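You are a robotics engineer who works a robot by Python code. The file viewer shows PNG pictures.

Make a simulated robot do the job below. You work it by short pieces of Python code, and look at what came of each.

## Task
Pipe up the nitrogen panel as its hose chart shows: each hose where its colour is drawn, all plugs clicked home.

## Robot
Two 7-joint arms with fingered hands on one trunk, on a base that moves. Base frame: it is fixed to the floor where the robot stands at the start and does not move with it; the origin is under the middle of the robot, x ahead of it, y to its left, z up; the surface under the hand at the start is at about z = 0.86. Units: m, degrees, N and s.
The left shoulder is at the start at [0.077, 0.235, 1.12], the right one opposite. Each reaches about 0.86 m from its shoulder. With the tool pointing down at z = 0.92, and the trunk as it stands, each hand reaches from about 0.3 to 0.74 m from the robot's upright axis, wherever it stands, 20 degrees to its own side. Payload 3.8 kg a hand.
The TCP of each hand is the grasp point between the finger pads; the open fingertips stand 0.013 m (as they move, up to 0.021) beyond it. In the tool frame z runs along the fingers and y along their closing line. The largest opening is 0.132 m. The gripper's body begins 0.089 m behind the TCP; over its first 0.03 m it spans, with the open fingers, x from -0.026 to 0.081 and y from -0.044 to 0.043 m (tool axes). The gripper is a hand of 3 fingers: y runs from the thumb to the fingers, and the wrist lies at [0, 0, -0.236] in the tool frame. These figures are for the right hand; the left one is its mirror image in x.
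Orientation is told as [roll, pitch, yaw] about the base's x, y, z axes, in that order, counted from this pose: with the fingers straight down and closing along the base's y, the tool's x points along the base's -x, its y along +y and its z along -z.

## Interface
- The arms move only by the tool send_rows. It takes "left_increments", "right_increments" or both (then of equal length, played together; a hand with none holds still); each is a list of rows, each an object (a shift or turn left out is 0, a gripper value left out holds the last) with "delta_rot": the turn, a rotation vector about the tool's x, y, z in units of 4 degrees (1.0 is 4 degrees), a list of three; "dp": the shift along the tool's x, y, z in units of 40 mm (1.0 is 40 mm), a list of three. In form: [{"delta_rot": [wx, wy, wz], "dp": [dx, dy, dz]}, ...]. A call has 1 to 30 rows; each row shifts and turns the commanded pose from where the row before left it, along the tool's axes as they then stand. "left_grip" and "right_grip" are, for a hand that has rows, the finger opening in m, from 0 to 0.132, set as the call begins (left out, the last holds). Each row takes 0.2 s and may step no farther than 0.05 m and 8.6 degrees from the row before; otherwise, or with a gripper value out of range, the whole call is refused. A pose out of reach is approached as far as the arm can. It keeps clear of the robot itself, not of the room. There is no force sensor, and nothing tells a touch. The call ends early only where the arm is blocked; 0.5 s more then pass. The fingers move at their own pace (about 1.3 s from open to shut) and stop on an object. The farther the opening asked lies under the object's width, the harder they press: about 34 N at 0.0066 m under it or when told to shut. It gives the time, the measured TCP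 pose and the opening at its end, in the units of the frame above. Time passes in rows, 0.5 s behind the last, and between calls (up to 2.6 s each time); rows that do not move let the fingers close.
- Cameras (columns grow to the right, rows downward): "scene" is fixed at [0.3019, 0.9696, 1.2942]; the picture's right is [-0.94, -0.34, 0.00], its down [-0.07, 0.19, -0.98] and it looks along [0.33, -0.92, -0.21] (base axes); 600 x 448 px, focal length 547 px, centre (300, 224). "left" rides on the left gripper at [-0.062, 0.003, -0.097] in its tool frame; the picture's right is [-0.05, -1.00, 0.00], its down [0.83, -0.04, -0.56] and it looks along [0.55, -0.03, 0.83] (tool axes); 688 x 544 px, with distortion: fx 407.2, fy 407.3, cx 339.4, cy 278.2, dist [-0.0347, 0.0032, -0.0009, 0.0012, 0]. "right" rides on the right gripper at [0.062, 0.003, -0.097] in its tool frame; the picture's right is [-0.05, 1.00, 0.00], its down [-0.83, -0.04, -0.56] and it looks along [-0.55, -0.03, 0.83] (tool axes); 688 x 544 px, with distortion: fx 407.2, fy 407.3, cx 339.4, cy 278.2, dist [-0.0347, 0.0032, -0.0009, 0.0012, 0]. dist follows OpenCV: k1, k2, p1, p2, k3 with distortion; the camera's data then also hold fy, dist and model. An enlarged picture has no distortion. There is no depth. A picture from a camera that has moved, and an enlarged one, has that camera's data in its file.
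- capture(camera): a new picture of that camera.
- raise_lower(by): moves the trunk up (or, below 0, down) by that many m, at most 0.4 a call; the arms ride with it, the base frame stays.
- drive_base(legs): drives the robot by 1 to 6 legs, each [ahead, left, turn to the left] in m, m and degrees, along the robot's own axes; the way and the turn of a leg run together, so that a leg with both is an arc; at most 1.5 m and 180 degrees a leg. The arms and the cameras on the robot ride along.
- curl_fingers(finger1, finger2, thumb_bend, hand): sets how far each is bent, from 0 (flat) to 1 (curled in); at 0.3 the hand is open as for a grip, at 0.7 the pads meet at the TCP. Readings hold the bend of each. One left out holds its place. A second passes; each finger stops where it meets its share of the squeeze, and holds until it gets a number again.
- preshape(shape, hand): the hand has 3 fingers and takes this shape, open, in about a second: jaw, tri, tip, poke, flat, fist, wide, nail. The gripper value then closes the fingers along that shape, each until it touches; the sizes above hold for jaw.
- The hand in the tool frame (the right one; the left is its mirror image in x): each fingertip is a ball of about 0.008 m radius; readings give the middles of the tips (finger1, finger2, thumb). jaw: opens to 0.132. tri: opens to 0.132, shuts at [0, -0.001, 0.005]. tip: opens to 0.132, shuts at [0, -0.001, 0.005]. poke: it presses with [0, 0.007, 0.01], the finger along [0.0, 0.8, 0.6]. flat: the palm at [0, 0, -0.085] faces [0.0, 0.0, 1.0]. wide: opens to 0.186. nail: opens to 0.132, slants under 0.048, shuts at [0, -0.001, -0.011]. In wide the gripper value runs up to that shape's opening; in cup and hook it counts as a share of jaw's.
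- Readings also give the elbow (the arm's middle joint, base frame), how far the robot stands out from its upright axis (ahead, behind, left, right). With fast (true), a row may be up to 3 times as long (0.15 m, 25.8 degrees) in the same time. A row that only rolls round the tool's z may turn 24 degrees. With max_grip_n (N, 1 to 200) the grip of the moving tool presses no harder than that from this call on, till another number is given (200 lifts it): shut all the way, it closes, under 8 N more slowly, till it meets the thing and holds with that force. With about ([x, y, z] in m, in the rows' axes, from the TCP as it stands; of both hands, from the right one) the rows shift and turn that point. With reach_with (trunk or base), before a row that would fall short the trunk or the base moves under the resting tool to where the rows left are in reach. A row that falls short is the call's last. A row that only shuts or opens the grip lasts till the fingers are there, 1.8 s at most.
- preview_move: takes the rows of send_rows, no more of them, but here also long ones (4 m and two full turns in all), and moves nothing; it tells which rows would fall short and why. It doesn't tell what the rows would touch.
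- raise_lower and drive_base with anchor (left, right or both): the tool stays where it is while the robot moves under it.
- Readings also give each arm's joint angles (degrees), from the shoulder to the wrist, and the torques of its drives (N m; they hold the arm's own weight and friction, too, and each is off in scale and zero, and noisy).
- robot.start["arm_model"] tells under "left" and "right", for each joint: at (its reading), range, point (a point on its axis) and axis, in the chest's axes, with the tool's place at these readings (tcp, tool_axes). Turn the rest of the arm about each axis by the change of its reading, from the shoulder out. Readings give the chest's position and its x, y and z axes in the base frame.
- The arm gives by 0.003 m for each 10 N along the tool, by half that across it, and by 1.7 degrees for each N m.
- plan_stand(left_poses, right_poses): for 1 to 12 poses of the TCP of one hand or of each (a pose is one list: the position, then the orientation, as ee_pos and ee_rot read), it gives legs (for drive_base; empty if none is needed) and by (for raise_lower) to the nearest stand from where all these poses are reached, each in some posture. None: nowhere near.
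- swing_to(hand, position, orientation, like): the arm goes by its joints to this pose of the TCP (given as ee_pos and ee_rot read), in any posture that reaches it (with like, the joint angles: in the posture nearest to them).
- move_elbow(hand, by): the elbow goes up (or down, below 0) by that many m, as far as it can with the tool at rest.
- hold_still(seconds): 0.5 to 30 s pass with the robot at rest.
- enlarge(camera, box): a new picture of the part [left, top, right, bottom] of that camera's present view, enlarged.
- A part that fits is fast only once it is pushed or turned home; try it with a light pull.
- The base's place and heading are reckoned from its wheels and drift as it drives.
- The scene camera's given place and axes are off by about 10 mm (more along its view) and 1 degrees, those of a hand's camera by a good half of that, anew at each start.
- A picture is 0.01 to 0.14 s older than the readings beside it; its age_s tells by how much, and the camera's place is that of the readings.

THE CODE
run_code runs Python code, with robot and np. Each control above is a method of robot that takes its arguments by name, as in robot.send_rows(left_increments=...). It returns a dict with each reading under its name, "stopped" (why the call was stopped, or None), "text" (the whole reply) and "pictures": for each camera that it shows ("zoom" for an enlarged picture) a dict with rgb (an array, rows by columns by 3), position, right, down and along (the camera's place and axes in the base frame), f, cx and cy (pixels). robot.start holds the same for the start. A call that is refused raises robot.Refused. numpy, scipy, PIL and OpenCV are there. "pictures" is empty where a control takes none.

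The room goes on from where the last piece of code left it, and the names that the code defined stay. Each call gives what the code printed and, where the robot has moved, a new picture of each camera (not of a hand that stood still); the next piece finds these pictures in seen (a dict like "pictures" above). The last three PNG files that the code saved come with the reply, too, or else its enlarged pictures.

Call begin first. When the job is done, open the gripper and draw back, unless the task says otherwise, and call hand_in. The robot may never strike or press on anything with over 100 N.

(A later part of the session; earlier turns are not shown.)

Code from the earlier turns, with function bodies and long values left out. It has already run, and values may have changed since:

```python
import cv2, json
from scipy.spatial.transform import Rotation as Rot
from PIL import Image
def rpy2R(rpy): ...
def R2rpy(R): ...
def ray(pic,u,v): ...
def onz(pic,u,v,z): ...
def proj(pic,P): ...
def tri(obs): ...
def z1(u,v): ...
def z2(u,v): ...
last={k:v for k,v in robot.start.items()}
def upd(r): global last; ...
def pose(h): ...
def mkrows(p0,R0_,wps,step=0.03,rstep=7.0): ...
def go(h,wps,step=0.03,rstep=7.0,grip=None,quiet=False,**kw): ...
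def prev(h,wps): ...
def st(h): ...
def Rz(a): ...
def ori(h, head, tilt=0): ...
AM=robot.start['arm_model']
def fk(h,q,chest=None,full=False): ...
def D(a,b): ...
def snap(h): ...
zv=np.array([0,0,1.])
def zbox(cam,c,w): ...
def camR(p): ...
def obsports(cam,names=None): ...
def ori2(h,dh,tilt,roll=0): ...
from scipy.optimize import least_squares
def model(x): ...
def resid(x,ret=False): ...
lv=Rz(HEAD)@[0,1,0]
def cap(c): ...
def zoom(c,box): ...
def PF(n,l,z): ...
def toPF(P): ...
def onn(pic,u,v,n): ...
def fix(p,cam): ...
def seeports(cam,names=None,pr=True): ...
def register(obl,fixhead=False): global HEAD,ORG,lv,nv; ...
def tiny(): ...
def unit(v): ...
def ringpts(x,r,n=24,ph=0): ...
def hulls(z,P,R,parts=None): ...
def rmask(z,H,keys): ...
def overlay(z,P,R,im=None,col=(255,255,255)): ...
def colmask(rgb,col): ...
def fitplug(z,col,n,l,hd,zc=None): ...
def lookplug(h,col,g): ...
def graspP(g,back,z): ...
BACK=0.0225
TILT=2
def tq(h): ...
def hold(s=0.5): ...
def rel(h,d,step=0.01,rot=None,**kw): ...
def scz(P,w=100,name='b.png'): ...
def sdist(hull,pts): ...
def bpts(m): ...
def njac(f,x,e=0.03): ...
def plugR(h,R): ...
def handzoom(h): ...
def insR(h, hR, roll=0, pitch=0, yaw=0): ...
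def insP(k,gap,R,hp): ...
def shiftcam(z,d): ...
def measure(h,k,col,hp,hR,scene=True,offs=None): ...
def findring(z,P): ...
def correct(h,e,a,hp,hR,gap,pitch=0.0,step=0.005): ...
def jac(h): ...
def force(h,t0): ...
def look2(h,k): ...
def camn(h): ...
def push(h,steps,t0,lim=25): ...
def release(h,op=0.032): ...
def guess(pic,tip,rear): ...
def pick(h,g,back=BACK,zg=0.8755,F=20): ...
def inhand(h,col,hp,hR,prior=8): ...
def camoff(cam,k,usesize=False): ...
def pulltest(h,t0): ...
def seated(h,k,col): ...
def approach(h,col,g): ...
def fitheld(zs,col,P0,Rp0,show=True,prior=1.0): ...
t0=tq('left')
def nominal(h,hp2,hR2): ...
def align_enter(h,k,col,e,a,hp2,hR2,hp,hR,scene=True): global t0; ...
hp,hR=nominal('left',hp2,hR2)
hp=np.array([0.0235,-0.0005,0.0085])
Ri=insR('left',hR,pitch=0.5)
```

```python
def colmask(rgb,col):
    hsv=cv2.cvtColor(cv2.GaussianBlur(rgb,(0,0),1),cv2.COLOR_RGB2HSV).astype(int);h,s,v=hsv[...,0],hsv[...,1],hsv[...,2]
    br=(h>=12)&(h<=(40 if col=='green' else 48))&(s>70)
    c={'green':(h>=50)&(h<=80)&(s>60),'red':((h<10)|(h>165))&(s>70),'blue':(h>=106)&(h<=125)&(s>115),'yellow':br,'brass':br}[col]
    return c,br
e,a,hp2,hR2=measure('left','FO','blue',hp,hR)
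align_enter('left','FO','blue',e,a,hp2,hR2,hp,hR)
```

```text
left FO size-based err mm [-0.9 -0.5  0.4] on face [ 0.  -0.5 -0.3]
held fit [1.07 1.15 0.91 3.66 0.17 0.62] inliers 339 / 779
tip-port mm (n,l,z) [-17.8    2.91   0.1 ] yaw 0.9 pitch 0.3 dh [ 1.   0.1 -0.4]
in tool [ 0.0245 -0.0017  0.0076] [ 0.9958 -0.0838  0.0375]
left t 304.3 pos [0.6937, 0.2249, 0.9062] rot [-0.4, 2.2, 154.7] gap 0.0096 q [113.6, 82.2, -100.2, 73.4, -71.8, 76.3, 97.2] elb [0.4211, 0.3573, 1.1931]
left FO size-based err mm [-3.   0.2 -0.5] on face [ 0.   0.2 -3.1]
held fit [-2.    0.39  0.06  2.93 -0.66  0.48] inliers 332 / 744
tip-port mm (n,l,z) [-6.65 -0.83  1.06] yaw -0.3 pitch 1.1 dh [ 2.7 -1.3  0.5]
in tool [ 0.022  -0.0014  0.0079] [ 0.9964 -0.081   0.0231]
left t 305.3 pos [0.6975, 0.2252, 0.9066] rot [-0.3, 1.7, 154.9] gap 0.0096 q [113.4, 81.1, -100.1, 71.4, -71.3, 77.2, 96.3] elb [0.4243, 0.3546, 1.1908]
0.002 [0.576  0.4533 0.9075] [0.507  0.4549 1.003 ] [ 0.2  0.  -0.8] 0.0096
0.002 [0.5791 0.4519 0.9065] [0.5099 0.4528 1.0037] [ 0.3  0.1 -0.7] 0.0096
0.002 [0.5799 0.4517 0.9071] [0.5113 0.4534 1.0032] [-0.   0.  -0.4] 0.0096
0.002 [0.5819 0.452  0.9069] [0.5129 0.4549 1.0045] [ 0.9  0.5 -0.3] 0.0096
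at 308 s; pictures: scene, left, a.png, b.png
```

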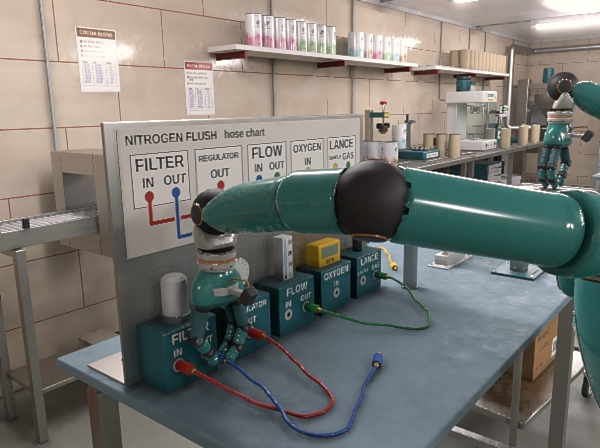

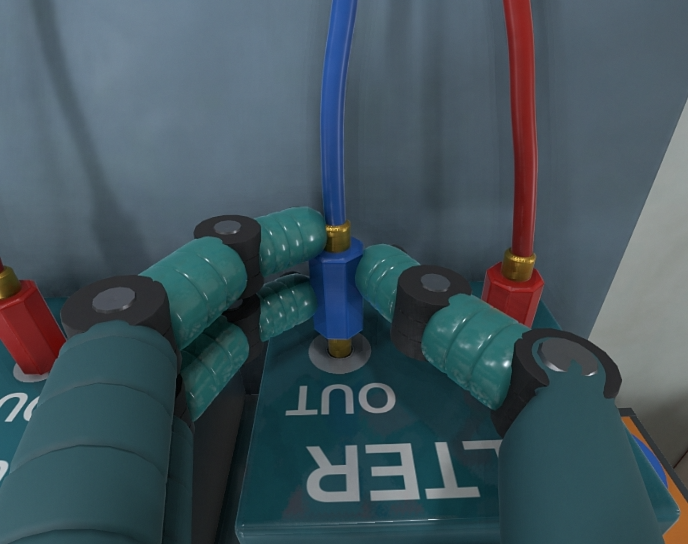

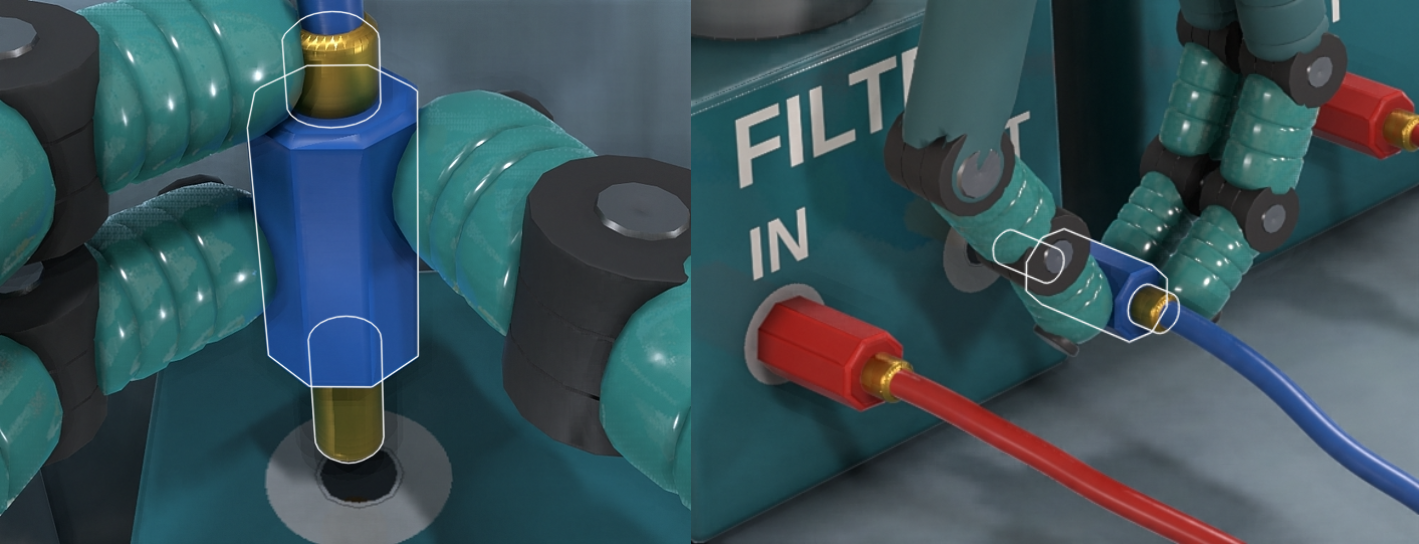

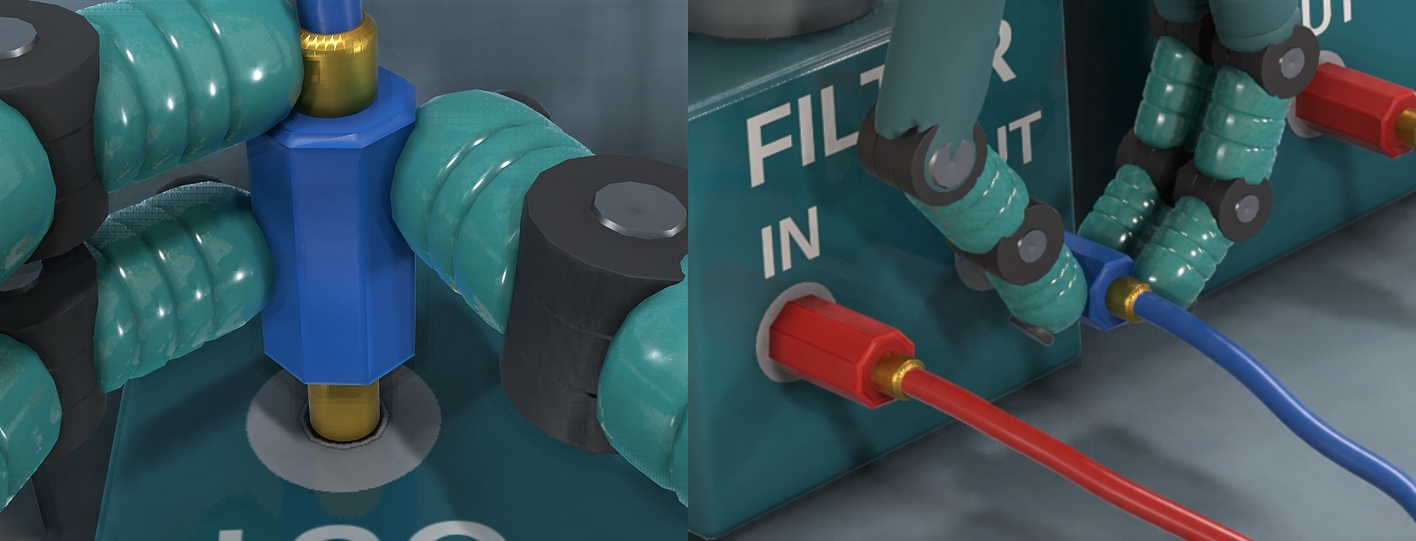

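```python
push('left',[0.002]*5+[0.0015]*10,t0,16.5)
look2('left','FO');tiny()
```

```text
0.002 [0.5835 0.4513 0.9063] [0.5162 0.4545 1.0034] [ 3.   0.3 -0.3] 0.0096
0.002 [0.5862 0.4529 0.9051] [0.5164 0.4537 1.0027] [ 3.6  0.5 -0.6] 0.0097
0.002 [0.5882 0.452  0.9072] [0.5196 0.4536 1.0038] [ 3.6  0.8 -0.5] 0.0097
0.002 [0.5896 0.4522 0.9069] [0.5212 0.4529 1.0041] [ 4.7  1.4 -0.1] 0.0097
0.002 [0.5897 0.4525 0.9066] [0.52   0.4546 1.0045] [ 7.4  1.8 -0.3] 0.0097
0.0015 [0.5903 0.4522 0.9065] [0.5206 0.4543 1.0046] [ 8.8  1.4 -0.2] 0.0097
0.0015 [0.5906 0.453  0.9064] [0.5205 0.4545 1.003 ] [11.   1.6 -0.8] 0.0097
0.0015 [0.5931 0.4524 0.9058] [0.5253 0.4538 1.0049] [10.   1.6 -0.1] 0.0097
0.0015 [0.595  0.4534 0.9072] [0.5261 0.4545 1.0036] [9.7 1.9 0.2] 0.0097
0.0015 [0.5959 0.4518 0.9061] [0.5274 0.4553 1.0042] [11.   2.1  0.2] 0.0097
0.0015 [0.5961 0.4518 0.9062] [0.5264 0.4535 1.0052] [13.6  3.6  0.1] 0.0097
0.0015 [0.5964 0.4518 0.9062] [0.5289 0.4544 1.0045] [18.6  3.4 -0.2] 0.0097
at 314 s; pictures: scene, left, b.png, a.png
```

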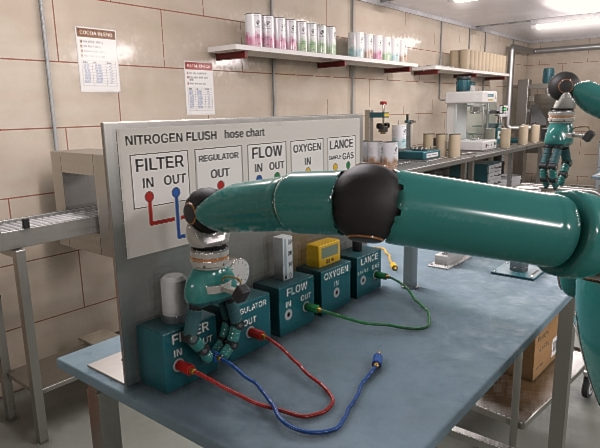

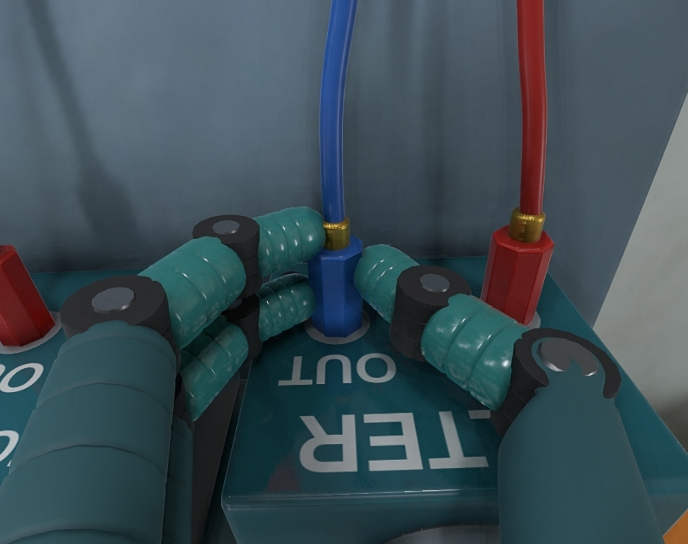

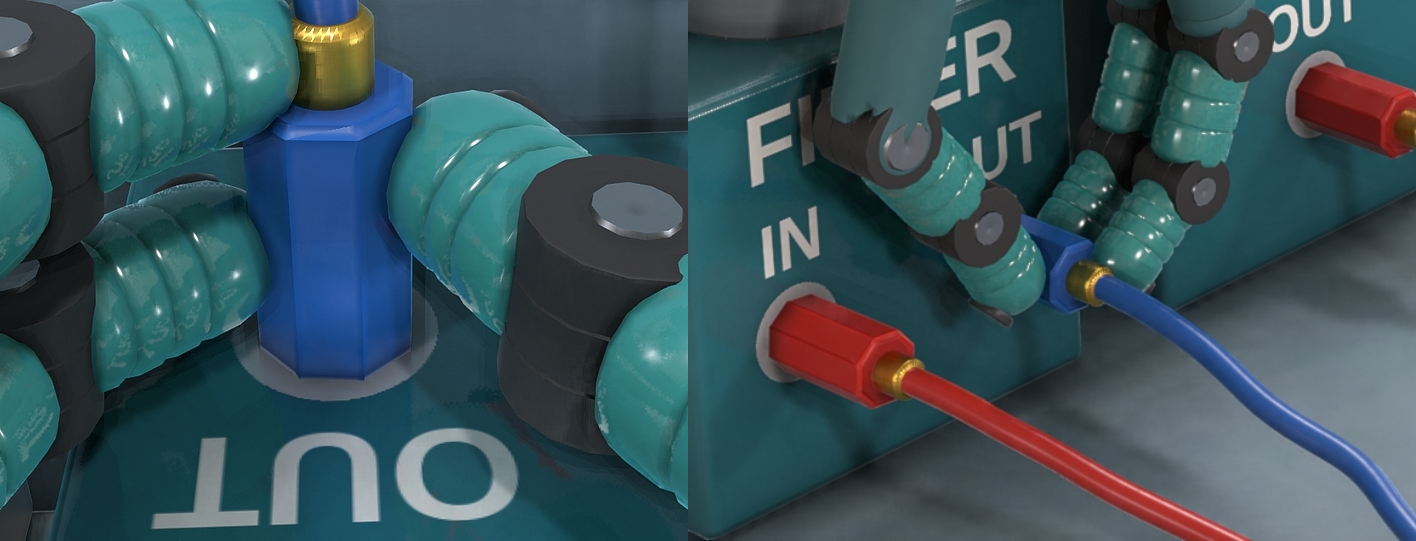

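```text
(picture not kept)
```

```python
pulltest('left',t0)
release('left',0.03)
rel('left',[-0.02,0,0.02],step=0.015);hold()
seated('left','FO','blue')
r=go('left',[(PF(0.46,0.36,0.99),ori2('left',-40,0)),(PF(0.40,0.26,0.96),ori2('left',-60,0))],grip=0.05);hold()
```

```text
pull [-4.5  1.3  1.7] moved mm -1.0
neutral [-1.6  1.4  0.7]
left t 320.6 pos [0.695, 0.2258, 0.9503] rot [-0.4, 1.8, 155.1] gap 0.0308 q [116.2, 81.7, -98.6, 70.3, -71.4, 82.3, 96.2] elb [0.4215, 0.3547, 1.207]
left t 321.9 pos [0.6751, 0.2318, 0.972] rot [-0.4, 1.7, 155.1] gap 0.0308 q [118.7, 85.9, -97.9, 76.2, -72.2, 84.6, 98.6] elb [0.4059, 0.3735, 1.2185]
left FO size-based err mm [-0.8 -0.8  0.4] on face [ 0.  -0.8 -0.6]
held fit [ 0.09 -0.16  0.41 -5.22 -0.29 -0.46] inliers 234 / 591
seat offset mm [ 0.1 -0.2  0.4]
left t 325.1 pos [0.4666, 0.1045, 0.9594] rot [0.1, -0.3, 99.7] gap 0.0502 q [126.9, 90.6, -95.1, 126.0, -72.6, 81.7, 89.0] elb [0.3861, 0.3944, 1.2347]
at 326 s; pictures: scene, left, a.png
```

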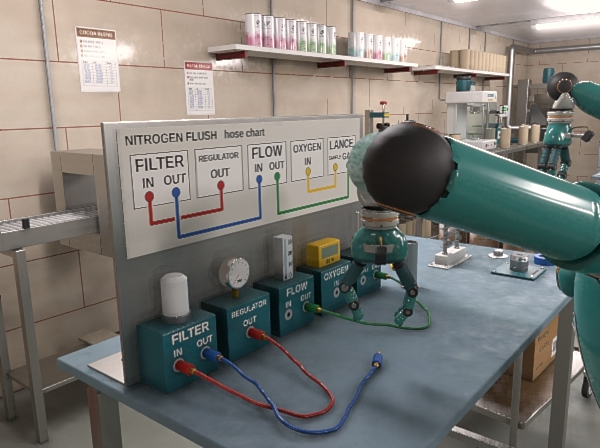

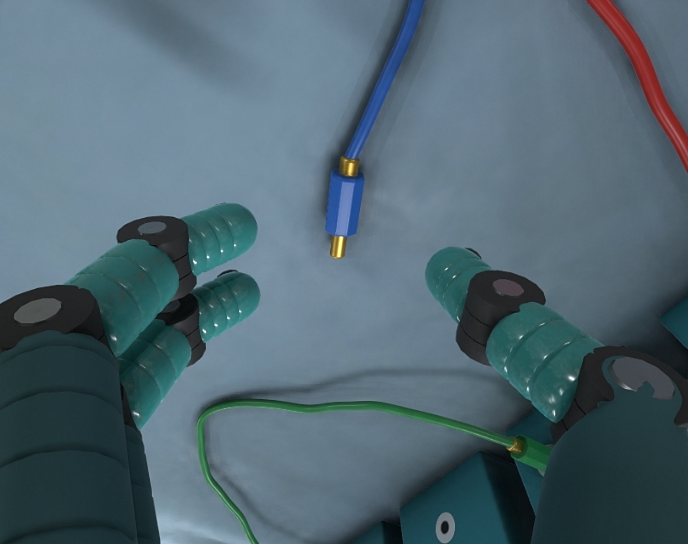

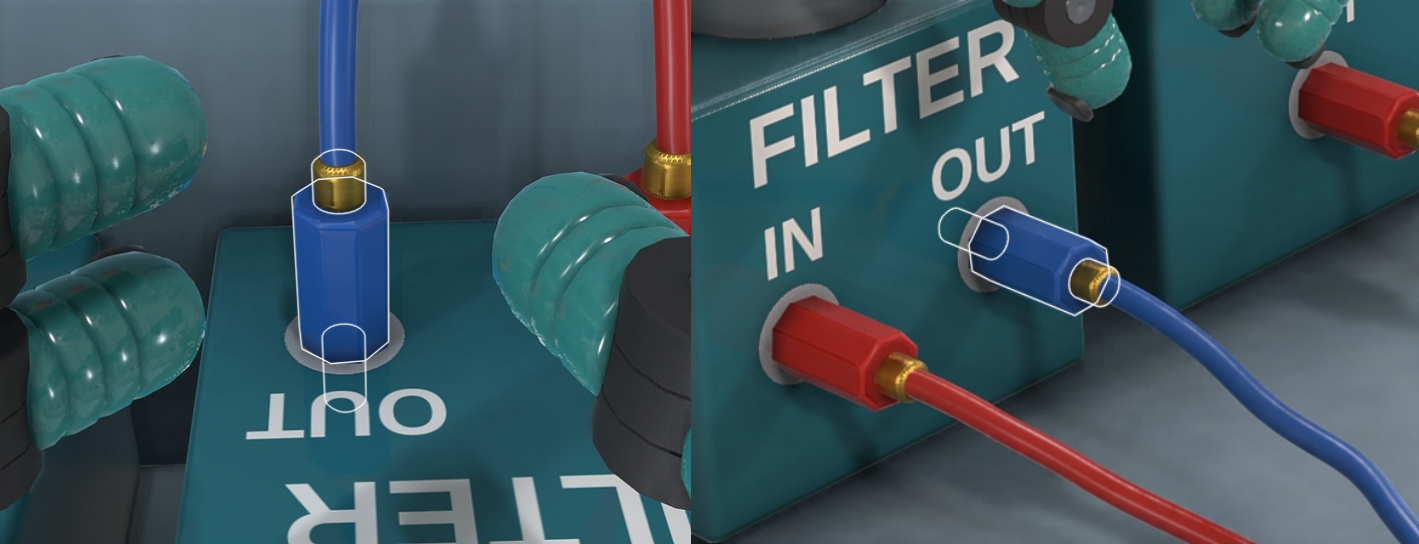

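```python
g=guess(cap('left'),(337,257),(350,160));print(g)
go('left',[(graspP(g,BACK,0.92),ori2('left',g[2],TILT))],grip=0.036,step=0.015);hold()
g=lookplug('left','blue',g)
g=approach('left','blue',g)
hp,hR=pick('left',g)
rel('left',[0,0,0.03],step=0.008);hold()
hp2,hR2=inhand('left','blue',hp,hR,prior=4)
hp,hR=nominal('left',hp2,hR2)
Ri=insR('left',hR,pitch=0.5)
r=go('left',[(PF(0.46,0.25,0.935),ori2('left',-30,0)),(insP('WI',0.05,Ri,hp)+0.015*zv,Ri),(insP('WI',0.02,Ri,hp),Ri)],step=0.012,rstep=4);hold()
e,a,hp2,hR2=measure('left','WI','blue',hp,hR)
```

```text
[  0.4148   0.237  -64.2894]
left t 326.6 pos [0.4704, 0.1015, 0.9203] rot [-0.1, 2.1, 95.2] gap 0.0348 q [121.3, 90.5, -96.3, 127.2, -77.9, 74.8, 84.9] elb [0.3916, 0.3913, 1.2147]
plug blue [416.06 237.34 -64.26] fill 0.9
plug blue [416.52 237.58 -64.28] fill 0.896
at [0.4076 0.2566 0.8752] want [0.4068 0.2578 0.8755]
gap 0.0099 [[-0.0117, 0.011, 0.0051], [0.0119, 0.0132, 0.0047], [-0.0001, -0.0127, 0.0041]]
left t 333.9 pos [0.4728, 0.0986, 0.9055] rot [-0.1, 1.6, 95.2] gap 0.0099 q [119.8, 88.8, -97.5, 126.8, -79.8, 73.1, 85.9] elb [0.3939, 0.3853, 1.2147]
held fit [ 1.66  0.41 -0.02  4.24  0.7   4.15] inliers 238 / 521
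in tool [ 0.0226 -0.0002  0.0087] [ 0.996  -0.0759  0.0461]
left t 338.6 pos [0.6072, 0.0294, 0.907] rot [0.2, 2.3, 155.6] gap 0.0098 q [120.3, 68.6, -99.6, 91.9, -74.8, 73.7, 131.0] elb [0.4531, 0.286, 1.2058]
left WI size-based err mm [-1.4 -0.2  1.8] on face [ 0.  -0.2  0.7]
held fit [ 0.28  1.68  1.36  3.03  0.19 -0.34] inliers 281 / 784
tip-port mm (n,l,z) [-20.86   1.61   0.31] yaw -0.1 pitch 0.3 dh [ 1.4 -0.3 -1.8]
in tool [ 0.0228 -0.0019  0.007 ] [ 0.9968 -0.0698  0.0384]
at 339 s; pictures: scene, left, a.png
```

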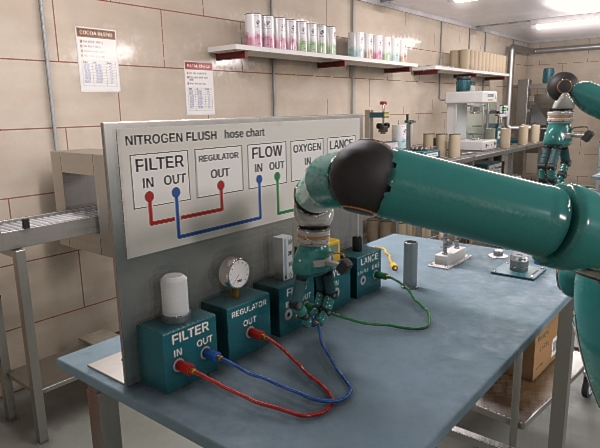

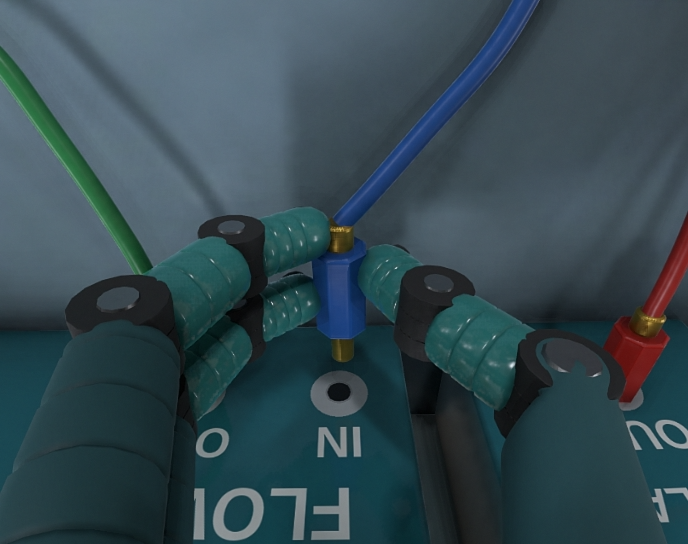

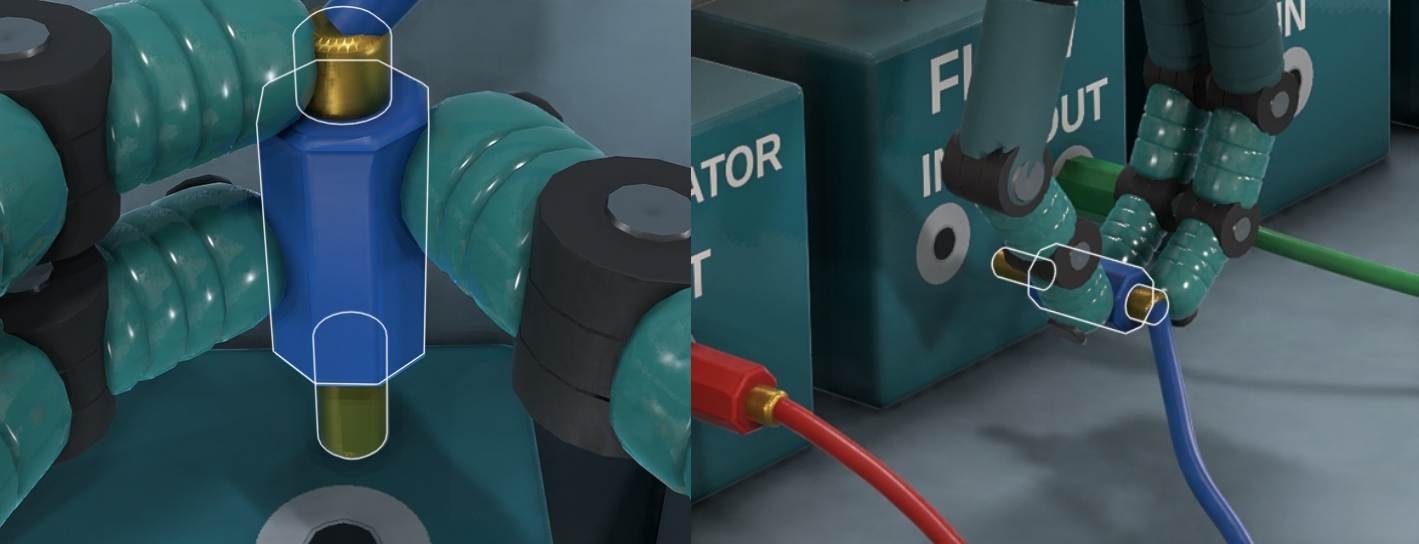

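```python
align_enter('left','WI','blue',e,a,hp2,hR2,hp,hR)
```

```text
left t 340.1 pos [0.6197, 0.0232, 0.9072] rot [0.1, 2.4, 155.6] gap 0.0098 q [119.8, 66.6, -99.1, 88.0, -74.3, 74.2, 129.2] elb [0.4552, 0.2742, 1.2036]
left WI size-based err mm [-0.7 -0.4  1.5] on face [ 0.  -0.4  0.9]
held fit [ 0.65  0.08  0.57  3.62 -0.13 -0.3 ] inliers 326 / 830
tip-port mm (n,l,z) [-7.02 -0.29  0.51] yaw 0.1 pitch 0.6 dh [ 0.8  0.1 -1.5]
in tool [ 0.0234 -0.0011  0.0071] [ 0.997  -0.0703  0.0328]
left t 341.0 pos [0.6259, 0.0229, 0.9062] rot [0.2, 1.7, 155.6] gap 0.0098 q [119.6, 65.6, -99.0, 85.9, -73.6, 75.1, 127.9] elb [0.4576, 0.2766, 1.204]
0.002 [0.5782 0.2383 0.9075] [0.51  0.24  1.003] [ 0.1 -0.6 -0.7] 0.0098
0.002 [0.5804 0.2386 0.9056] [0.5113 0.2395 1.0041] [ 0.1 -0.6 -0.6] 0.0098
0.002 [0.5822 0.2373 0.9075] [0.5132 0.2402 1.004 ] [ 0.5  0.2 -0.8] 0.0098
0.002 [0.584  0.2378 0.9057] [0.5143 0.2392 1.0047] [ 2.5  0.6 -0.7] 0.0101
at 344 s; pictures: scene, left, a.png, b.png
```

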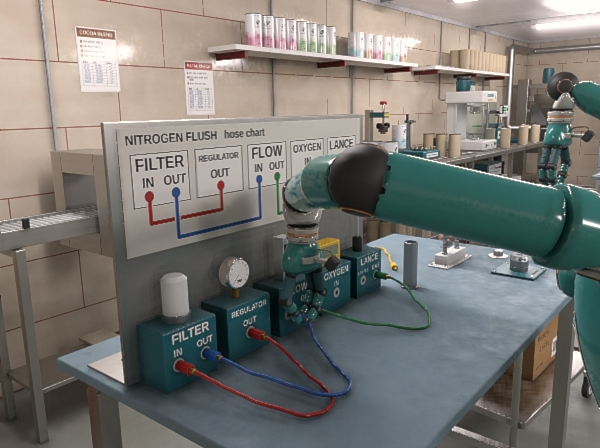

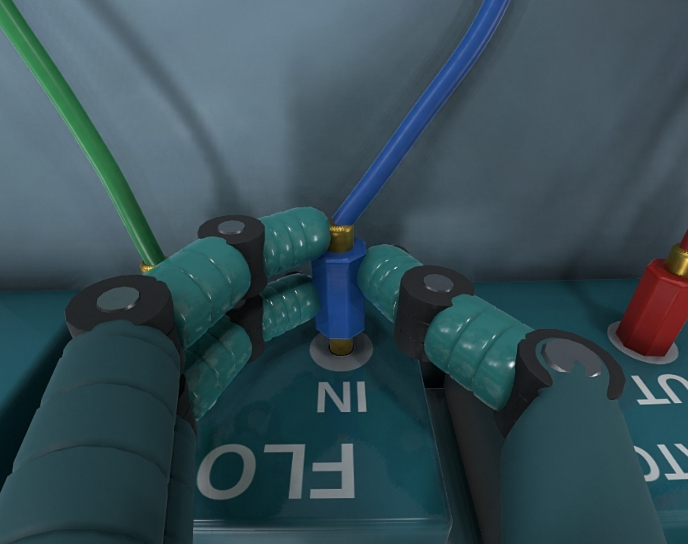

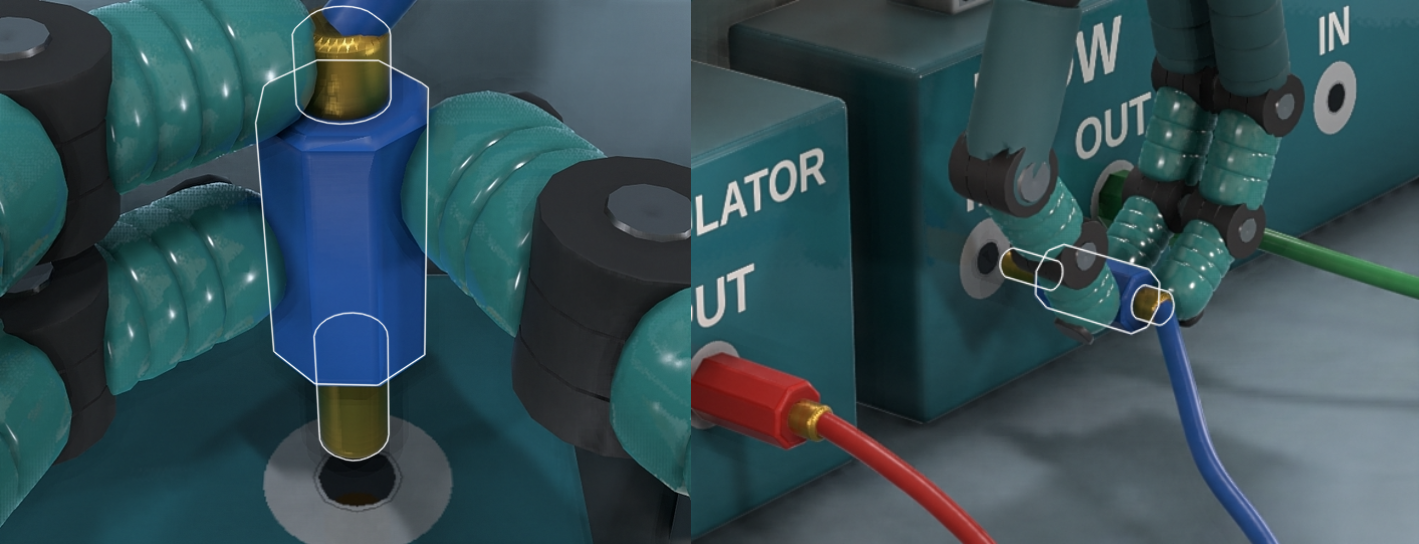

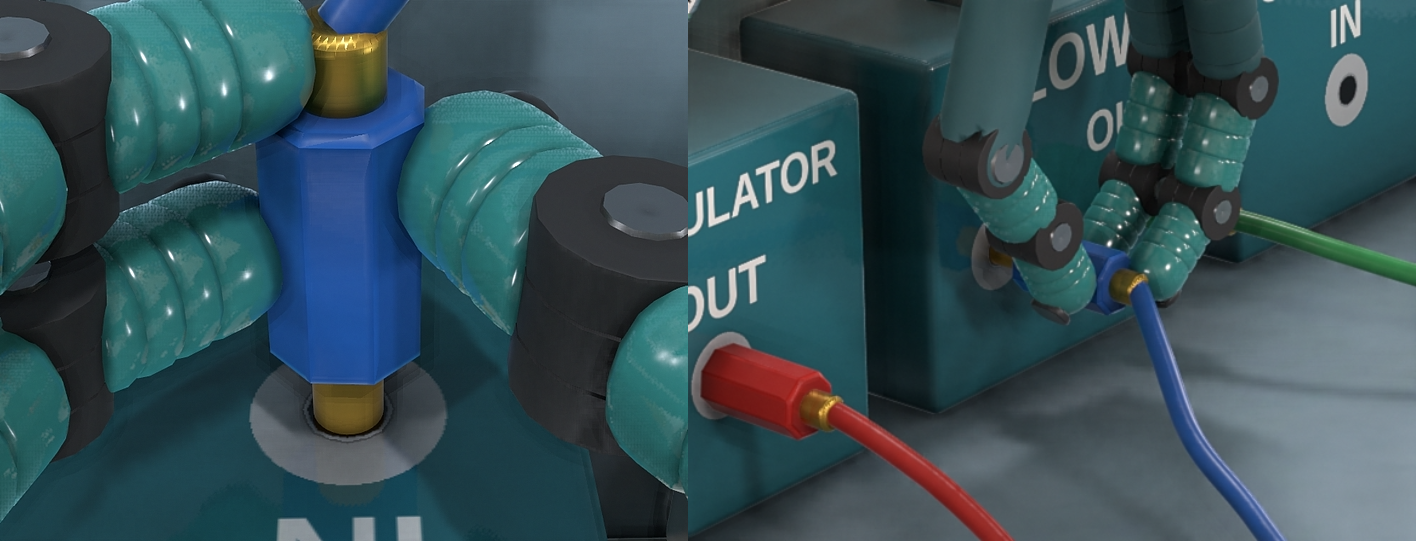

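```python
push('left',[0.002]*4+[0.0015]*11,t0,16.5)
look2('left','WI');tiny()
```

```text
0.002 [0.5856 0.2374 0.9067] [0.5156 0.2395 1.0042] [ 4.9  0.4 -1. ] 0.0101
0.002 [0.5869 0.2382 0.9063] [0.5177 0.2402 1.0025] [ 3.3  0.  -0.7] 0.0101
0.002 [0.589  0.2376 0.9068] [0.5203 0.2396 1.0042] [ 5.2  0.6 -1.1] 0.0101
0.002 [0.5893 0.2374 0.9069] [0.5208 0.2394 1.0044] [ 6.2  0.2 -1. ] 0.0101
0.0015 [0.5894 0.2382 0.9074] [0.5216 0.2392 1.0043] [ 8.2  0.1 -1.2] 0.0101
0.0015 [0.5897 0.2382 0.9074] [0.5219 0.2391 1.0043] [ 9.1 -0.1 -1.4] 0.0101
0.0015 [0.5911 0.2367 0.9066] [0.5225 0.2387 1.0047] [11.2 -0.2 -1.5] 0.0101
0.0015 [0.5943 0.237  0.9072] [0.5243 0.2392 1.0035] [11.6 -0.7 -1.5] 0.0101
0.0015 [0.5946 0.2372 0.9061] [0.5255 0.2382 1.0035] [10.6 -0.8 -2. ] 0.0101
0.0015 [0.5964 0.2376 0.906 ] [0.5281 0.2385 1.0045] [12.8 -0.1 -1.8] 0.0101
0.0015 [0.5967 0.2377 0.9063] [0.5287 0.2386 1.0041] [17.4  0.4 -2.2] 0.0101
at 349 s; pictures: scene, left, b.png, a.png
```

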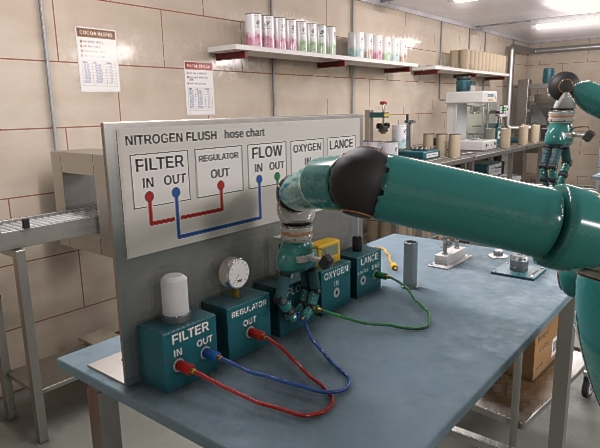

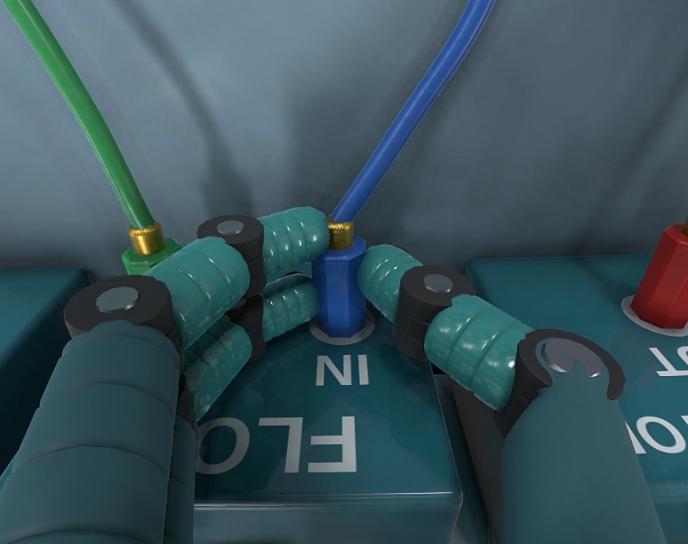

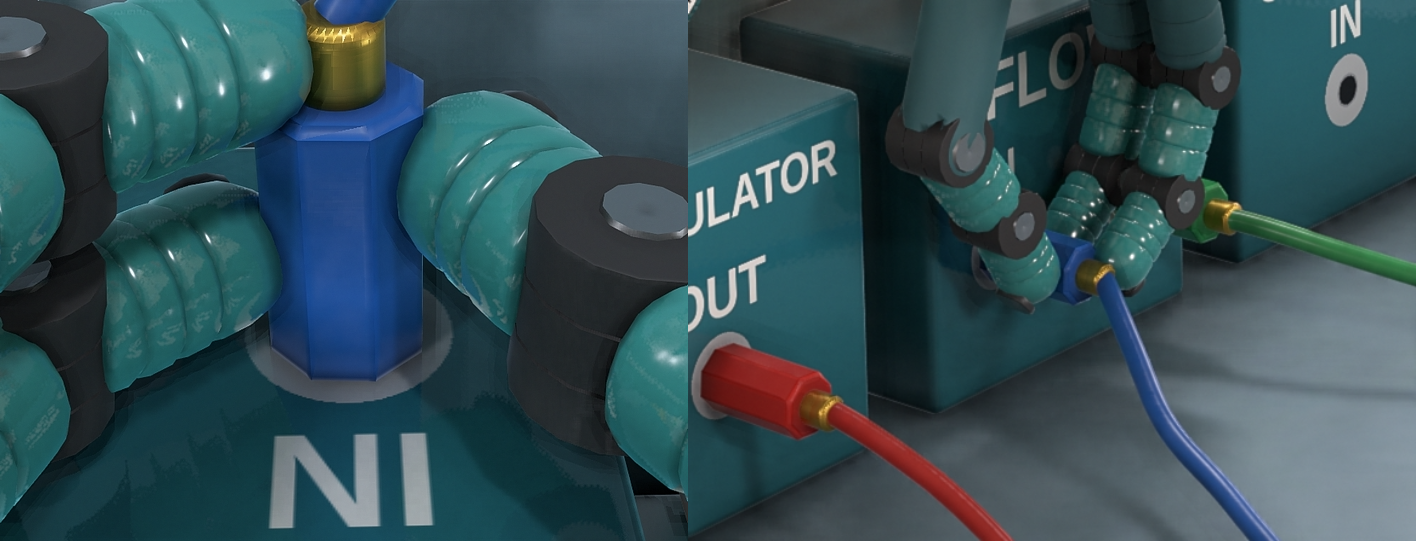

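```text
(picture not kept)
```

```python
pulltest('left',t0)
release('left',0.03)
rel('left',[-0.02,0,0.02],step=0.015);hold()
seated('left','WI','blue')
r=go('left',[(PF(0.44,0.24,1.08),ori2('left',-40,0))],grip=0.05)
r=go('right',[(PF(0.33,-0.40,1.12),ori2('right',0,10))])
r=upd(robot.drive_base(legs=[[0,0,20]]));print(r['robot x, y, heading']);st('left');st('right')
```

```text
pull [-3.7  1.1  1.1] moved mm -0.9
neutral [-1.4  1.2 -1.9]
left t 354.6 pos [0.6211, 0.0229, 0.9508] rot [0.2, 1.9, 155.6] gap 0.0307 q [122.7, 66.7, -97.8, 85.6, -71.6, 79.4, 127.4] elb [0.4502, 0.276, 1.2204]
left t 355.8 pos [0.6032, 0.029, 0.971] rot [0.2, 1.9, 155.6] gap 0.0307 q [125.0, 69.7, -97.1, 90.6, -71.1, 81.2, 130.0] elb [0.4416, 0.288, 1.2346]
left WI size-based err mm [-2.8 -0.2  1.2] on face [ 0.  -0.3 -2.3]
held fit [ 0.27 -0.02 -0.13  2.36 -0.29 -0.35] inliers 297 / 500
seat offset mm [ 0.3 -0.  -0.1]
left t 358.1 pos [0.496, 0.075, 1.0809] rot [0.0, 0.0, 119.4] gap 0.0501 q [134.7, 83.1, -87.0, 108.8, -62.6, 96.7, 104.7] elb [0.3973, 0.3553, 1.268]
right t 359.0 pos [0.1731, -0.4873, 1.1175] rot [-0.3, -9.7, -20.4] gap 0.0394 q [146.2, 118.5, -86.2, 123.0, 115.1, -108.3, -51.7] elb [-0.1171, -0.5384, 1.2082]
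[0.0027, -0.0029, 0.2]
left t 360.6 pos [0.44, 0.2452, 1.0796] rot [-0.1, 0.0, 140.2] gap 0.0501 q [134.6, 82.9, -87.0, 108.7, -62.6, 96.7, 104.8] elb [0.2463, 0.4666, 1.2691]
right t 360.6 pos [0.3341, -0.3961, 1.117] rot [0.0, -9.6, 0.1] gap 0.0394 q [146.1, 118.6, -86.3, 122.8, 115.2, -108.3, -51.8] elb [0.0795, -0.5495, 1.2075]
at 361 s; pictures: scene, right, left, a.png
```

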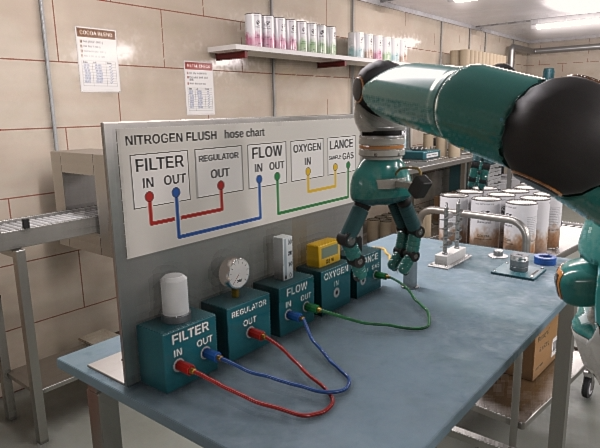

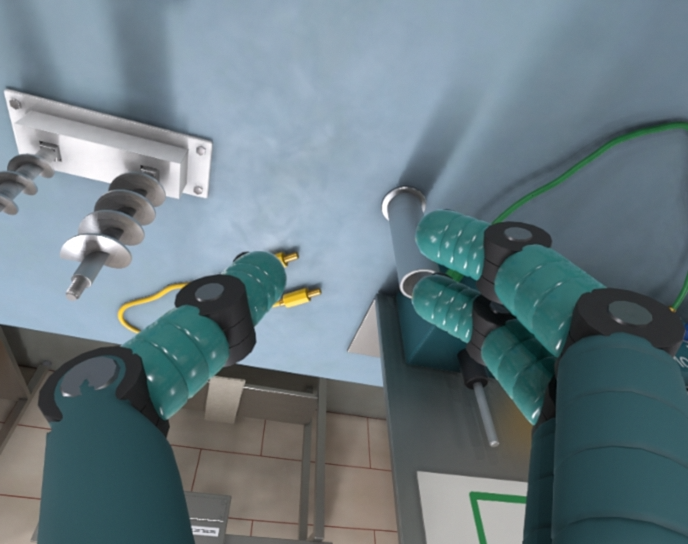

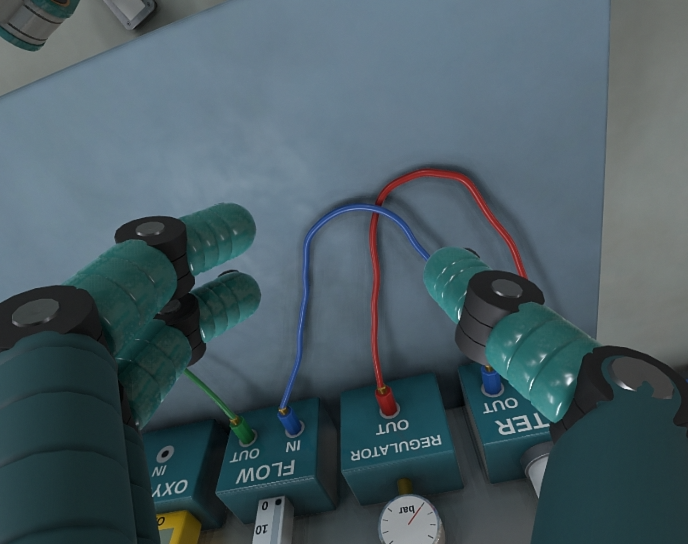

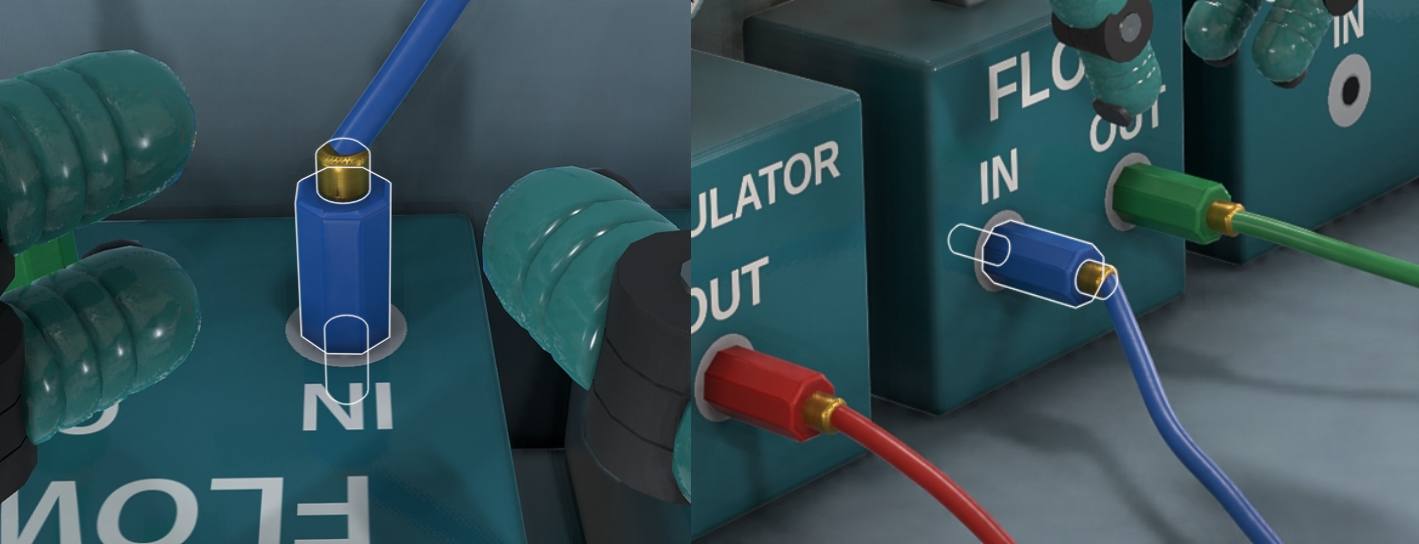

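```python
o1=seeports('left')
r=go('right',[(PF(0.44,-0.15,1.08),ori2('right',10,10)),(PF(0.47,0.02,1.02),ori2('right',0,10))],grip=0.13);hold()
o2=seeports('right')
register([o1,o2])
wp=[(np.array([0.30,0.45,1.05]),ori('left',-60,0)),(np.array([0.17,0.52,1.0]),ori('left',-30,0))]
prev('left',wp);r=go('left',wp);tiny()
```

```text
left FO size-based err mm [-5.1  4.4  1.3] on face [ 0.   5.2 -2.8]
left RO size-based err mm [-3.7  4.5  0.9] on face [ 0.   4.  -2.1]
left WI size-based err mm [-4.8  5.2  2.4] on face [ 0.   3.1 -1.4]
left WO size-based err mm [-1.7  3.7  0.3] on face [ 0.   2.7 -1. ]
left OI size-based err mm [ 0.5  2.1 -0.6] on face [ 0.   2.6 -0.2]
right t 363.3 pos [0.4466, -0.1439, 1.0192] rot [-0.3, -10.0, -20.2] gap 0.1294 q [136.0, 68.6, -93.2, 118.0, 106.2, -82.8, 5.5] elb [0.302, -0.405, 1.2833]
right OI size-based err mm [-1.2  5.5 -0.4] on face [-0.   5.8 -1.4]
right LS size-based err mm [-1.1  5.4  0.2] on face [ 0.   5.2 -0.8]
right LG size-based err mm [ 0.4  5.  -0.8] on face [ 0.   5.1 -0.4]
reg [0.0004 0.0011 0.    ] -20.006584933329147 rms 0.38888120852851954
left hand would fall short: row 3 (row 3: joint 2 at its end (1 is at the shoulder); short by 0.049 m and 10.0 degrees; another posture of the arm reaches the last pose; with reach_with the robot looks for a place from which the rows are in reach)
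left fingertips at the last pose, as now bent (base frame): [[0.144, 0.497, 0.994], [0.164, 0.485, 0.994], [0.188, 0.549, 0.995]]
left t 367.1 pos [0.2105, 0.4999, 1.0161] rot [-0.2, 0.0, 141.1] gap 0.0502 q [136.2, 146.8, -91.2, 128.5, -74.3, 111.4, 62.5] elb [-0.0623, 0.5264, 1.1341]
at 367 s; pictures: scene, right, left, a.png
```

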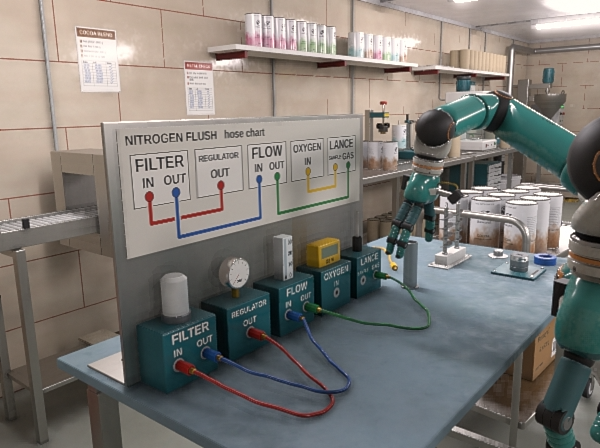

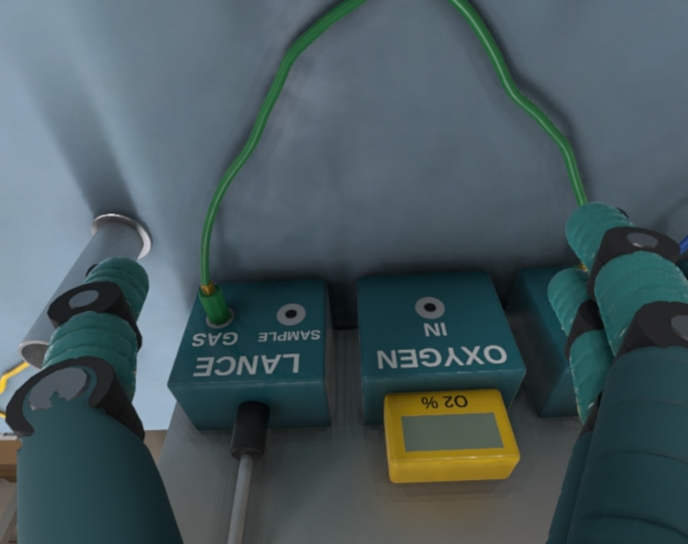

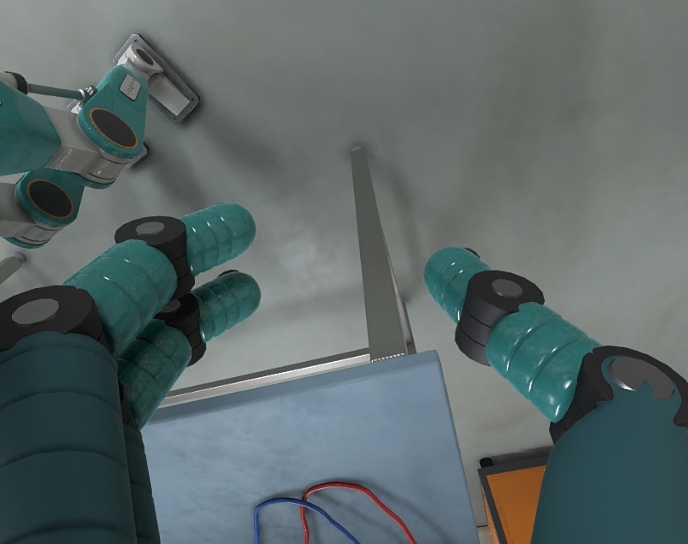

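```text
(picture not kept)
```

```python
g=np.array([0.7056,-0.2192,131.1])
wp=[(PF(0.48,-0.20,1.08),ori2('right',50,0)),(PF(0.62,-0.25,1.07),ori2('right',120,0)),(graspP(g,BACK,1.04),ori2('right',g[2],TILT)),(graspP(g,BACK,0.94),ori2('right',g[2],TILT))]
lift=[(PF(0.70,-0.27,1.02),ori2('right',g[2],0)),(PF(0.68,-0.29,1.15),ori2('right',70,10)),(PF(0.68,-0.29,1.27),ori2('right',30,45)),(PF(0.67,-0.28,1.42),ori2('right',30,70)),(PF(0.42,-0.26,1.42),ori2('right',50,70))]
prev('right',wp+[(graspP(g,BACK,0.875),ori2('right',g[2],TILT))]+lift)
```

```text
right hand would fall short: row 5, 6, 7, 8, 9 (row 5: joint 7 at its end (1 is at the shoulder); short by 0.099 m and 11.0 degrees; another posture of the arm reaches the last pose; with reach_with the robot looks for a place from which the rows are in reach)
right fingertips at the last pose, as now bent (base frame): [[0.27, -0.322, 1.406], [0.277, -0.318, 1.429], [0.346, -0.448, 1.418]]
at 367 s; pictures: scene
```

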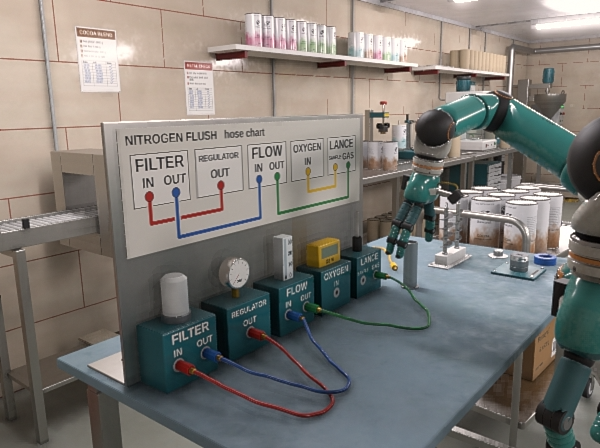

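```python
def ik(h,P,R,q0,chest=None,fixq=None,wreg=0.002):
    lo,hi=np.array(AM[h]['range']).T
    def f(q):
        p,Rr=fk(h,q,chest);r=np.r_[(p-P)*100,Rot.from_matrix(Rr@R.T).as_rotvec()*30,(q-q0)*wreg]
        if fixq: r=np.r_[r,(q[fixq[0]]-fixq[1])*0.05]
        return r
    s=least_squares(f,np.clip(q0,lo+1,hi-1),bounds=(lo,hi));return s.x,np.linalg.norm(s.fun[:6])
qr=np.array(last['right_joint angles'])
for name,gg in [('y2',g),('y1',np.array([0.6588,-0.2566,131.8]))]:
  for q3 in (-140,-120,-100,-80,-60,-40,-20):
    q0=qr.copy();q0[6]=-150
    q,er=ik('right',graspP(gg,BACK,0.8755),ori2('right',gg[2],TILT),q0,fixq=(2,q3))
    print(name,q.round(0),round(er,2),toPF(fk('right',q,full=True)[2][3]))
```

```text
y2 [ 108.   82.  -96.   81.   99.  -72. -172.] 7.19 [ 0.422  -0.3641  1.1785]
y2 [ 103.   82.  -88.   81.   96.  -75. -172.] 7.08 [ 0.422  -0.3677  1.1665]
y2 [  97.   81.  -81.   80.   94.  -78. -172.] 7.01 [ 0.4218 -0.371   1.1542]
y2 [  92.   81.  -73.   80.   92.  -81. -172.] 6.98 [ 0.4215 -0.3736  1.142 ]
y2 [  88.   80.  -66.   80.   89.  -83. -172.] 6.98 [ 0.4209 -0.3758  1.1302]
y2 [  84.   79.  -60.   80.   87.  -86. -172.] 7.0 [ 0.4203 -0.3773  1.1193]
y2 [  81.   78.  -54.   80.   85.  -88. -172.] 7.06 [ 0.4195 -0.3784  1.1093]
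y1 [ 112.   90. -104.   91.   99.  -70. -172.] 6.65 [ 0.3923 -0.3985  1.1961]
y1 [ 104.   90.  -93.   91.   97.  -73. -172.] 6.52 [ 0.3923 -0.4031  1.1822]
y1 [  96.   90.  -82.   90.   95.  -76. -172.] 6.42 [ 0.3921 -0.4075  1.1671]
y1 [  87.   89.  -70.   90.   93.  -80. -172.] 6.36 [ 0.3915 -0.4112  1.1516]
y1 [  80.   88.  -60.   90.   90.  -83. -172.] 6.34 [ 0.3907 -0.4141  1.1366]
y1 [  74.   87.  -51.   90.   88.  -86. -172.] 6.35 [ 0.3898 -0.4162  1.1229]
y1 [  70.   85.  -44.   90.   86.  -89. -172.] 6.4 [ 0.3888 -0.4175  1.1108]
at 367 s; pictures: none, as the robot has not moved
```

```python
def revo(g,t=0): return ori2('right',g[2]-180,t)
wp=[(PF(0.48,-0.20,1.08),ori2('right',-10,0)),(PF(0.64,-0.26,1.07),revo(g)),(graspP(g,0.015,1.04)-0.01*lv,revo(g)),(graspP(g,0.015,0.95)-0.005*lv,revo(g))]
prev('right',wp+[(graspP(g,0.015,0.875),revo(g)),(PF(0.70,-0.27,1.05),revo(g)),(PF(0.68,-0.28,1.2),revo(g))])
r=go('right',wp,grip=0.036,step=0.02);hold()
g=lookplug('right','yellow',g)
```

```text
every row is in reach
right fingertips at the last pose, as now bent (base frame): [[0.607, -0.457, 1.194], [0.615, -0.479, 1.194], [0.473, -0.52, 1.195]]
right t 374.1 pos [0.5897, -0.4643, 0.9493] rot [-0.1, 0.1, -69.1] gap 0.0364 q [114.7, 76.7, -99.1, 59.4, 110.8, -84.6, -16.1] elb [0.2932, -0.4624, 1.2083]
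plug yellow [ 710.22 -218.5   129.11] fill 0.972
at 375 s; pictures: scene, right, a.png
```

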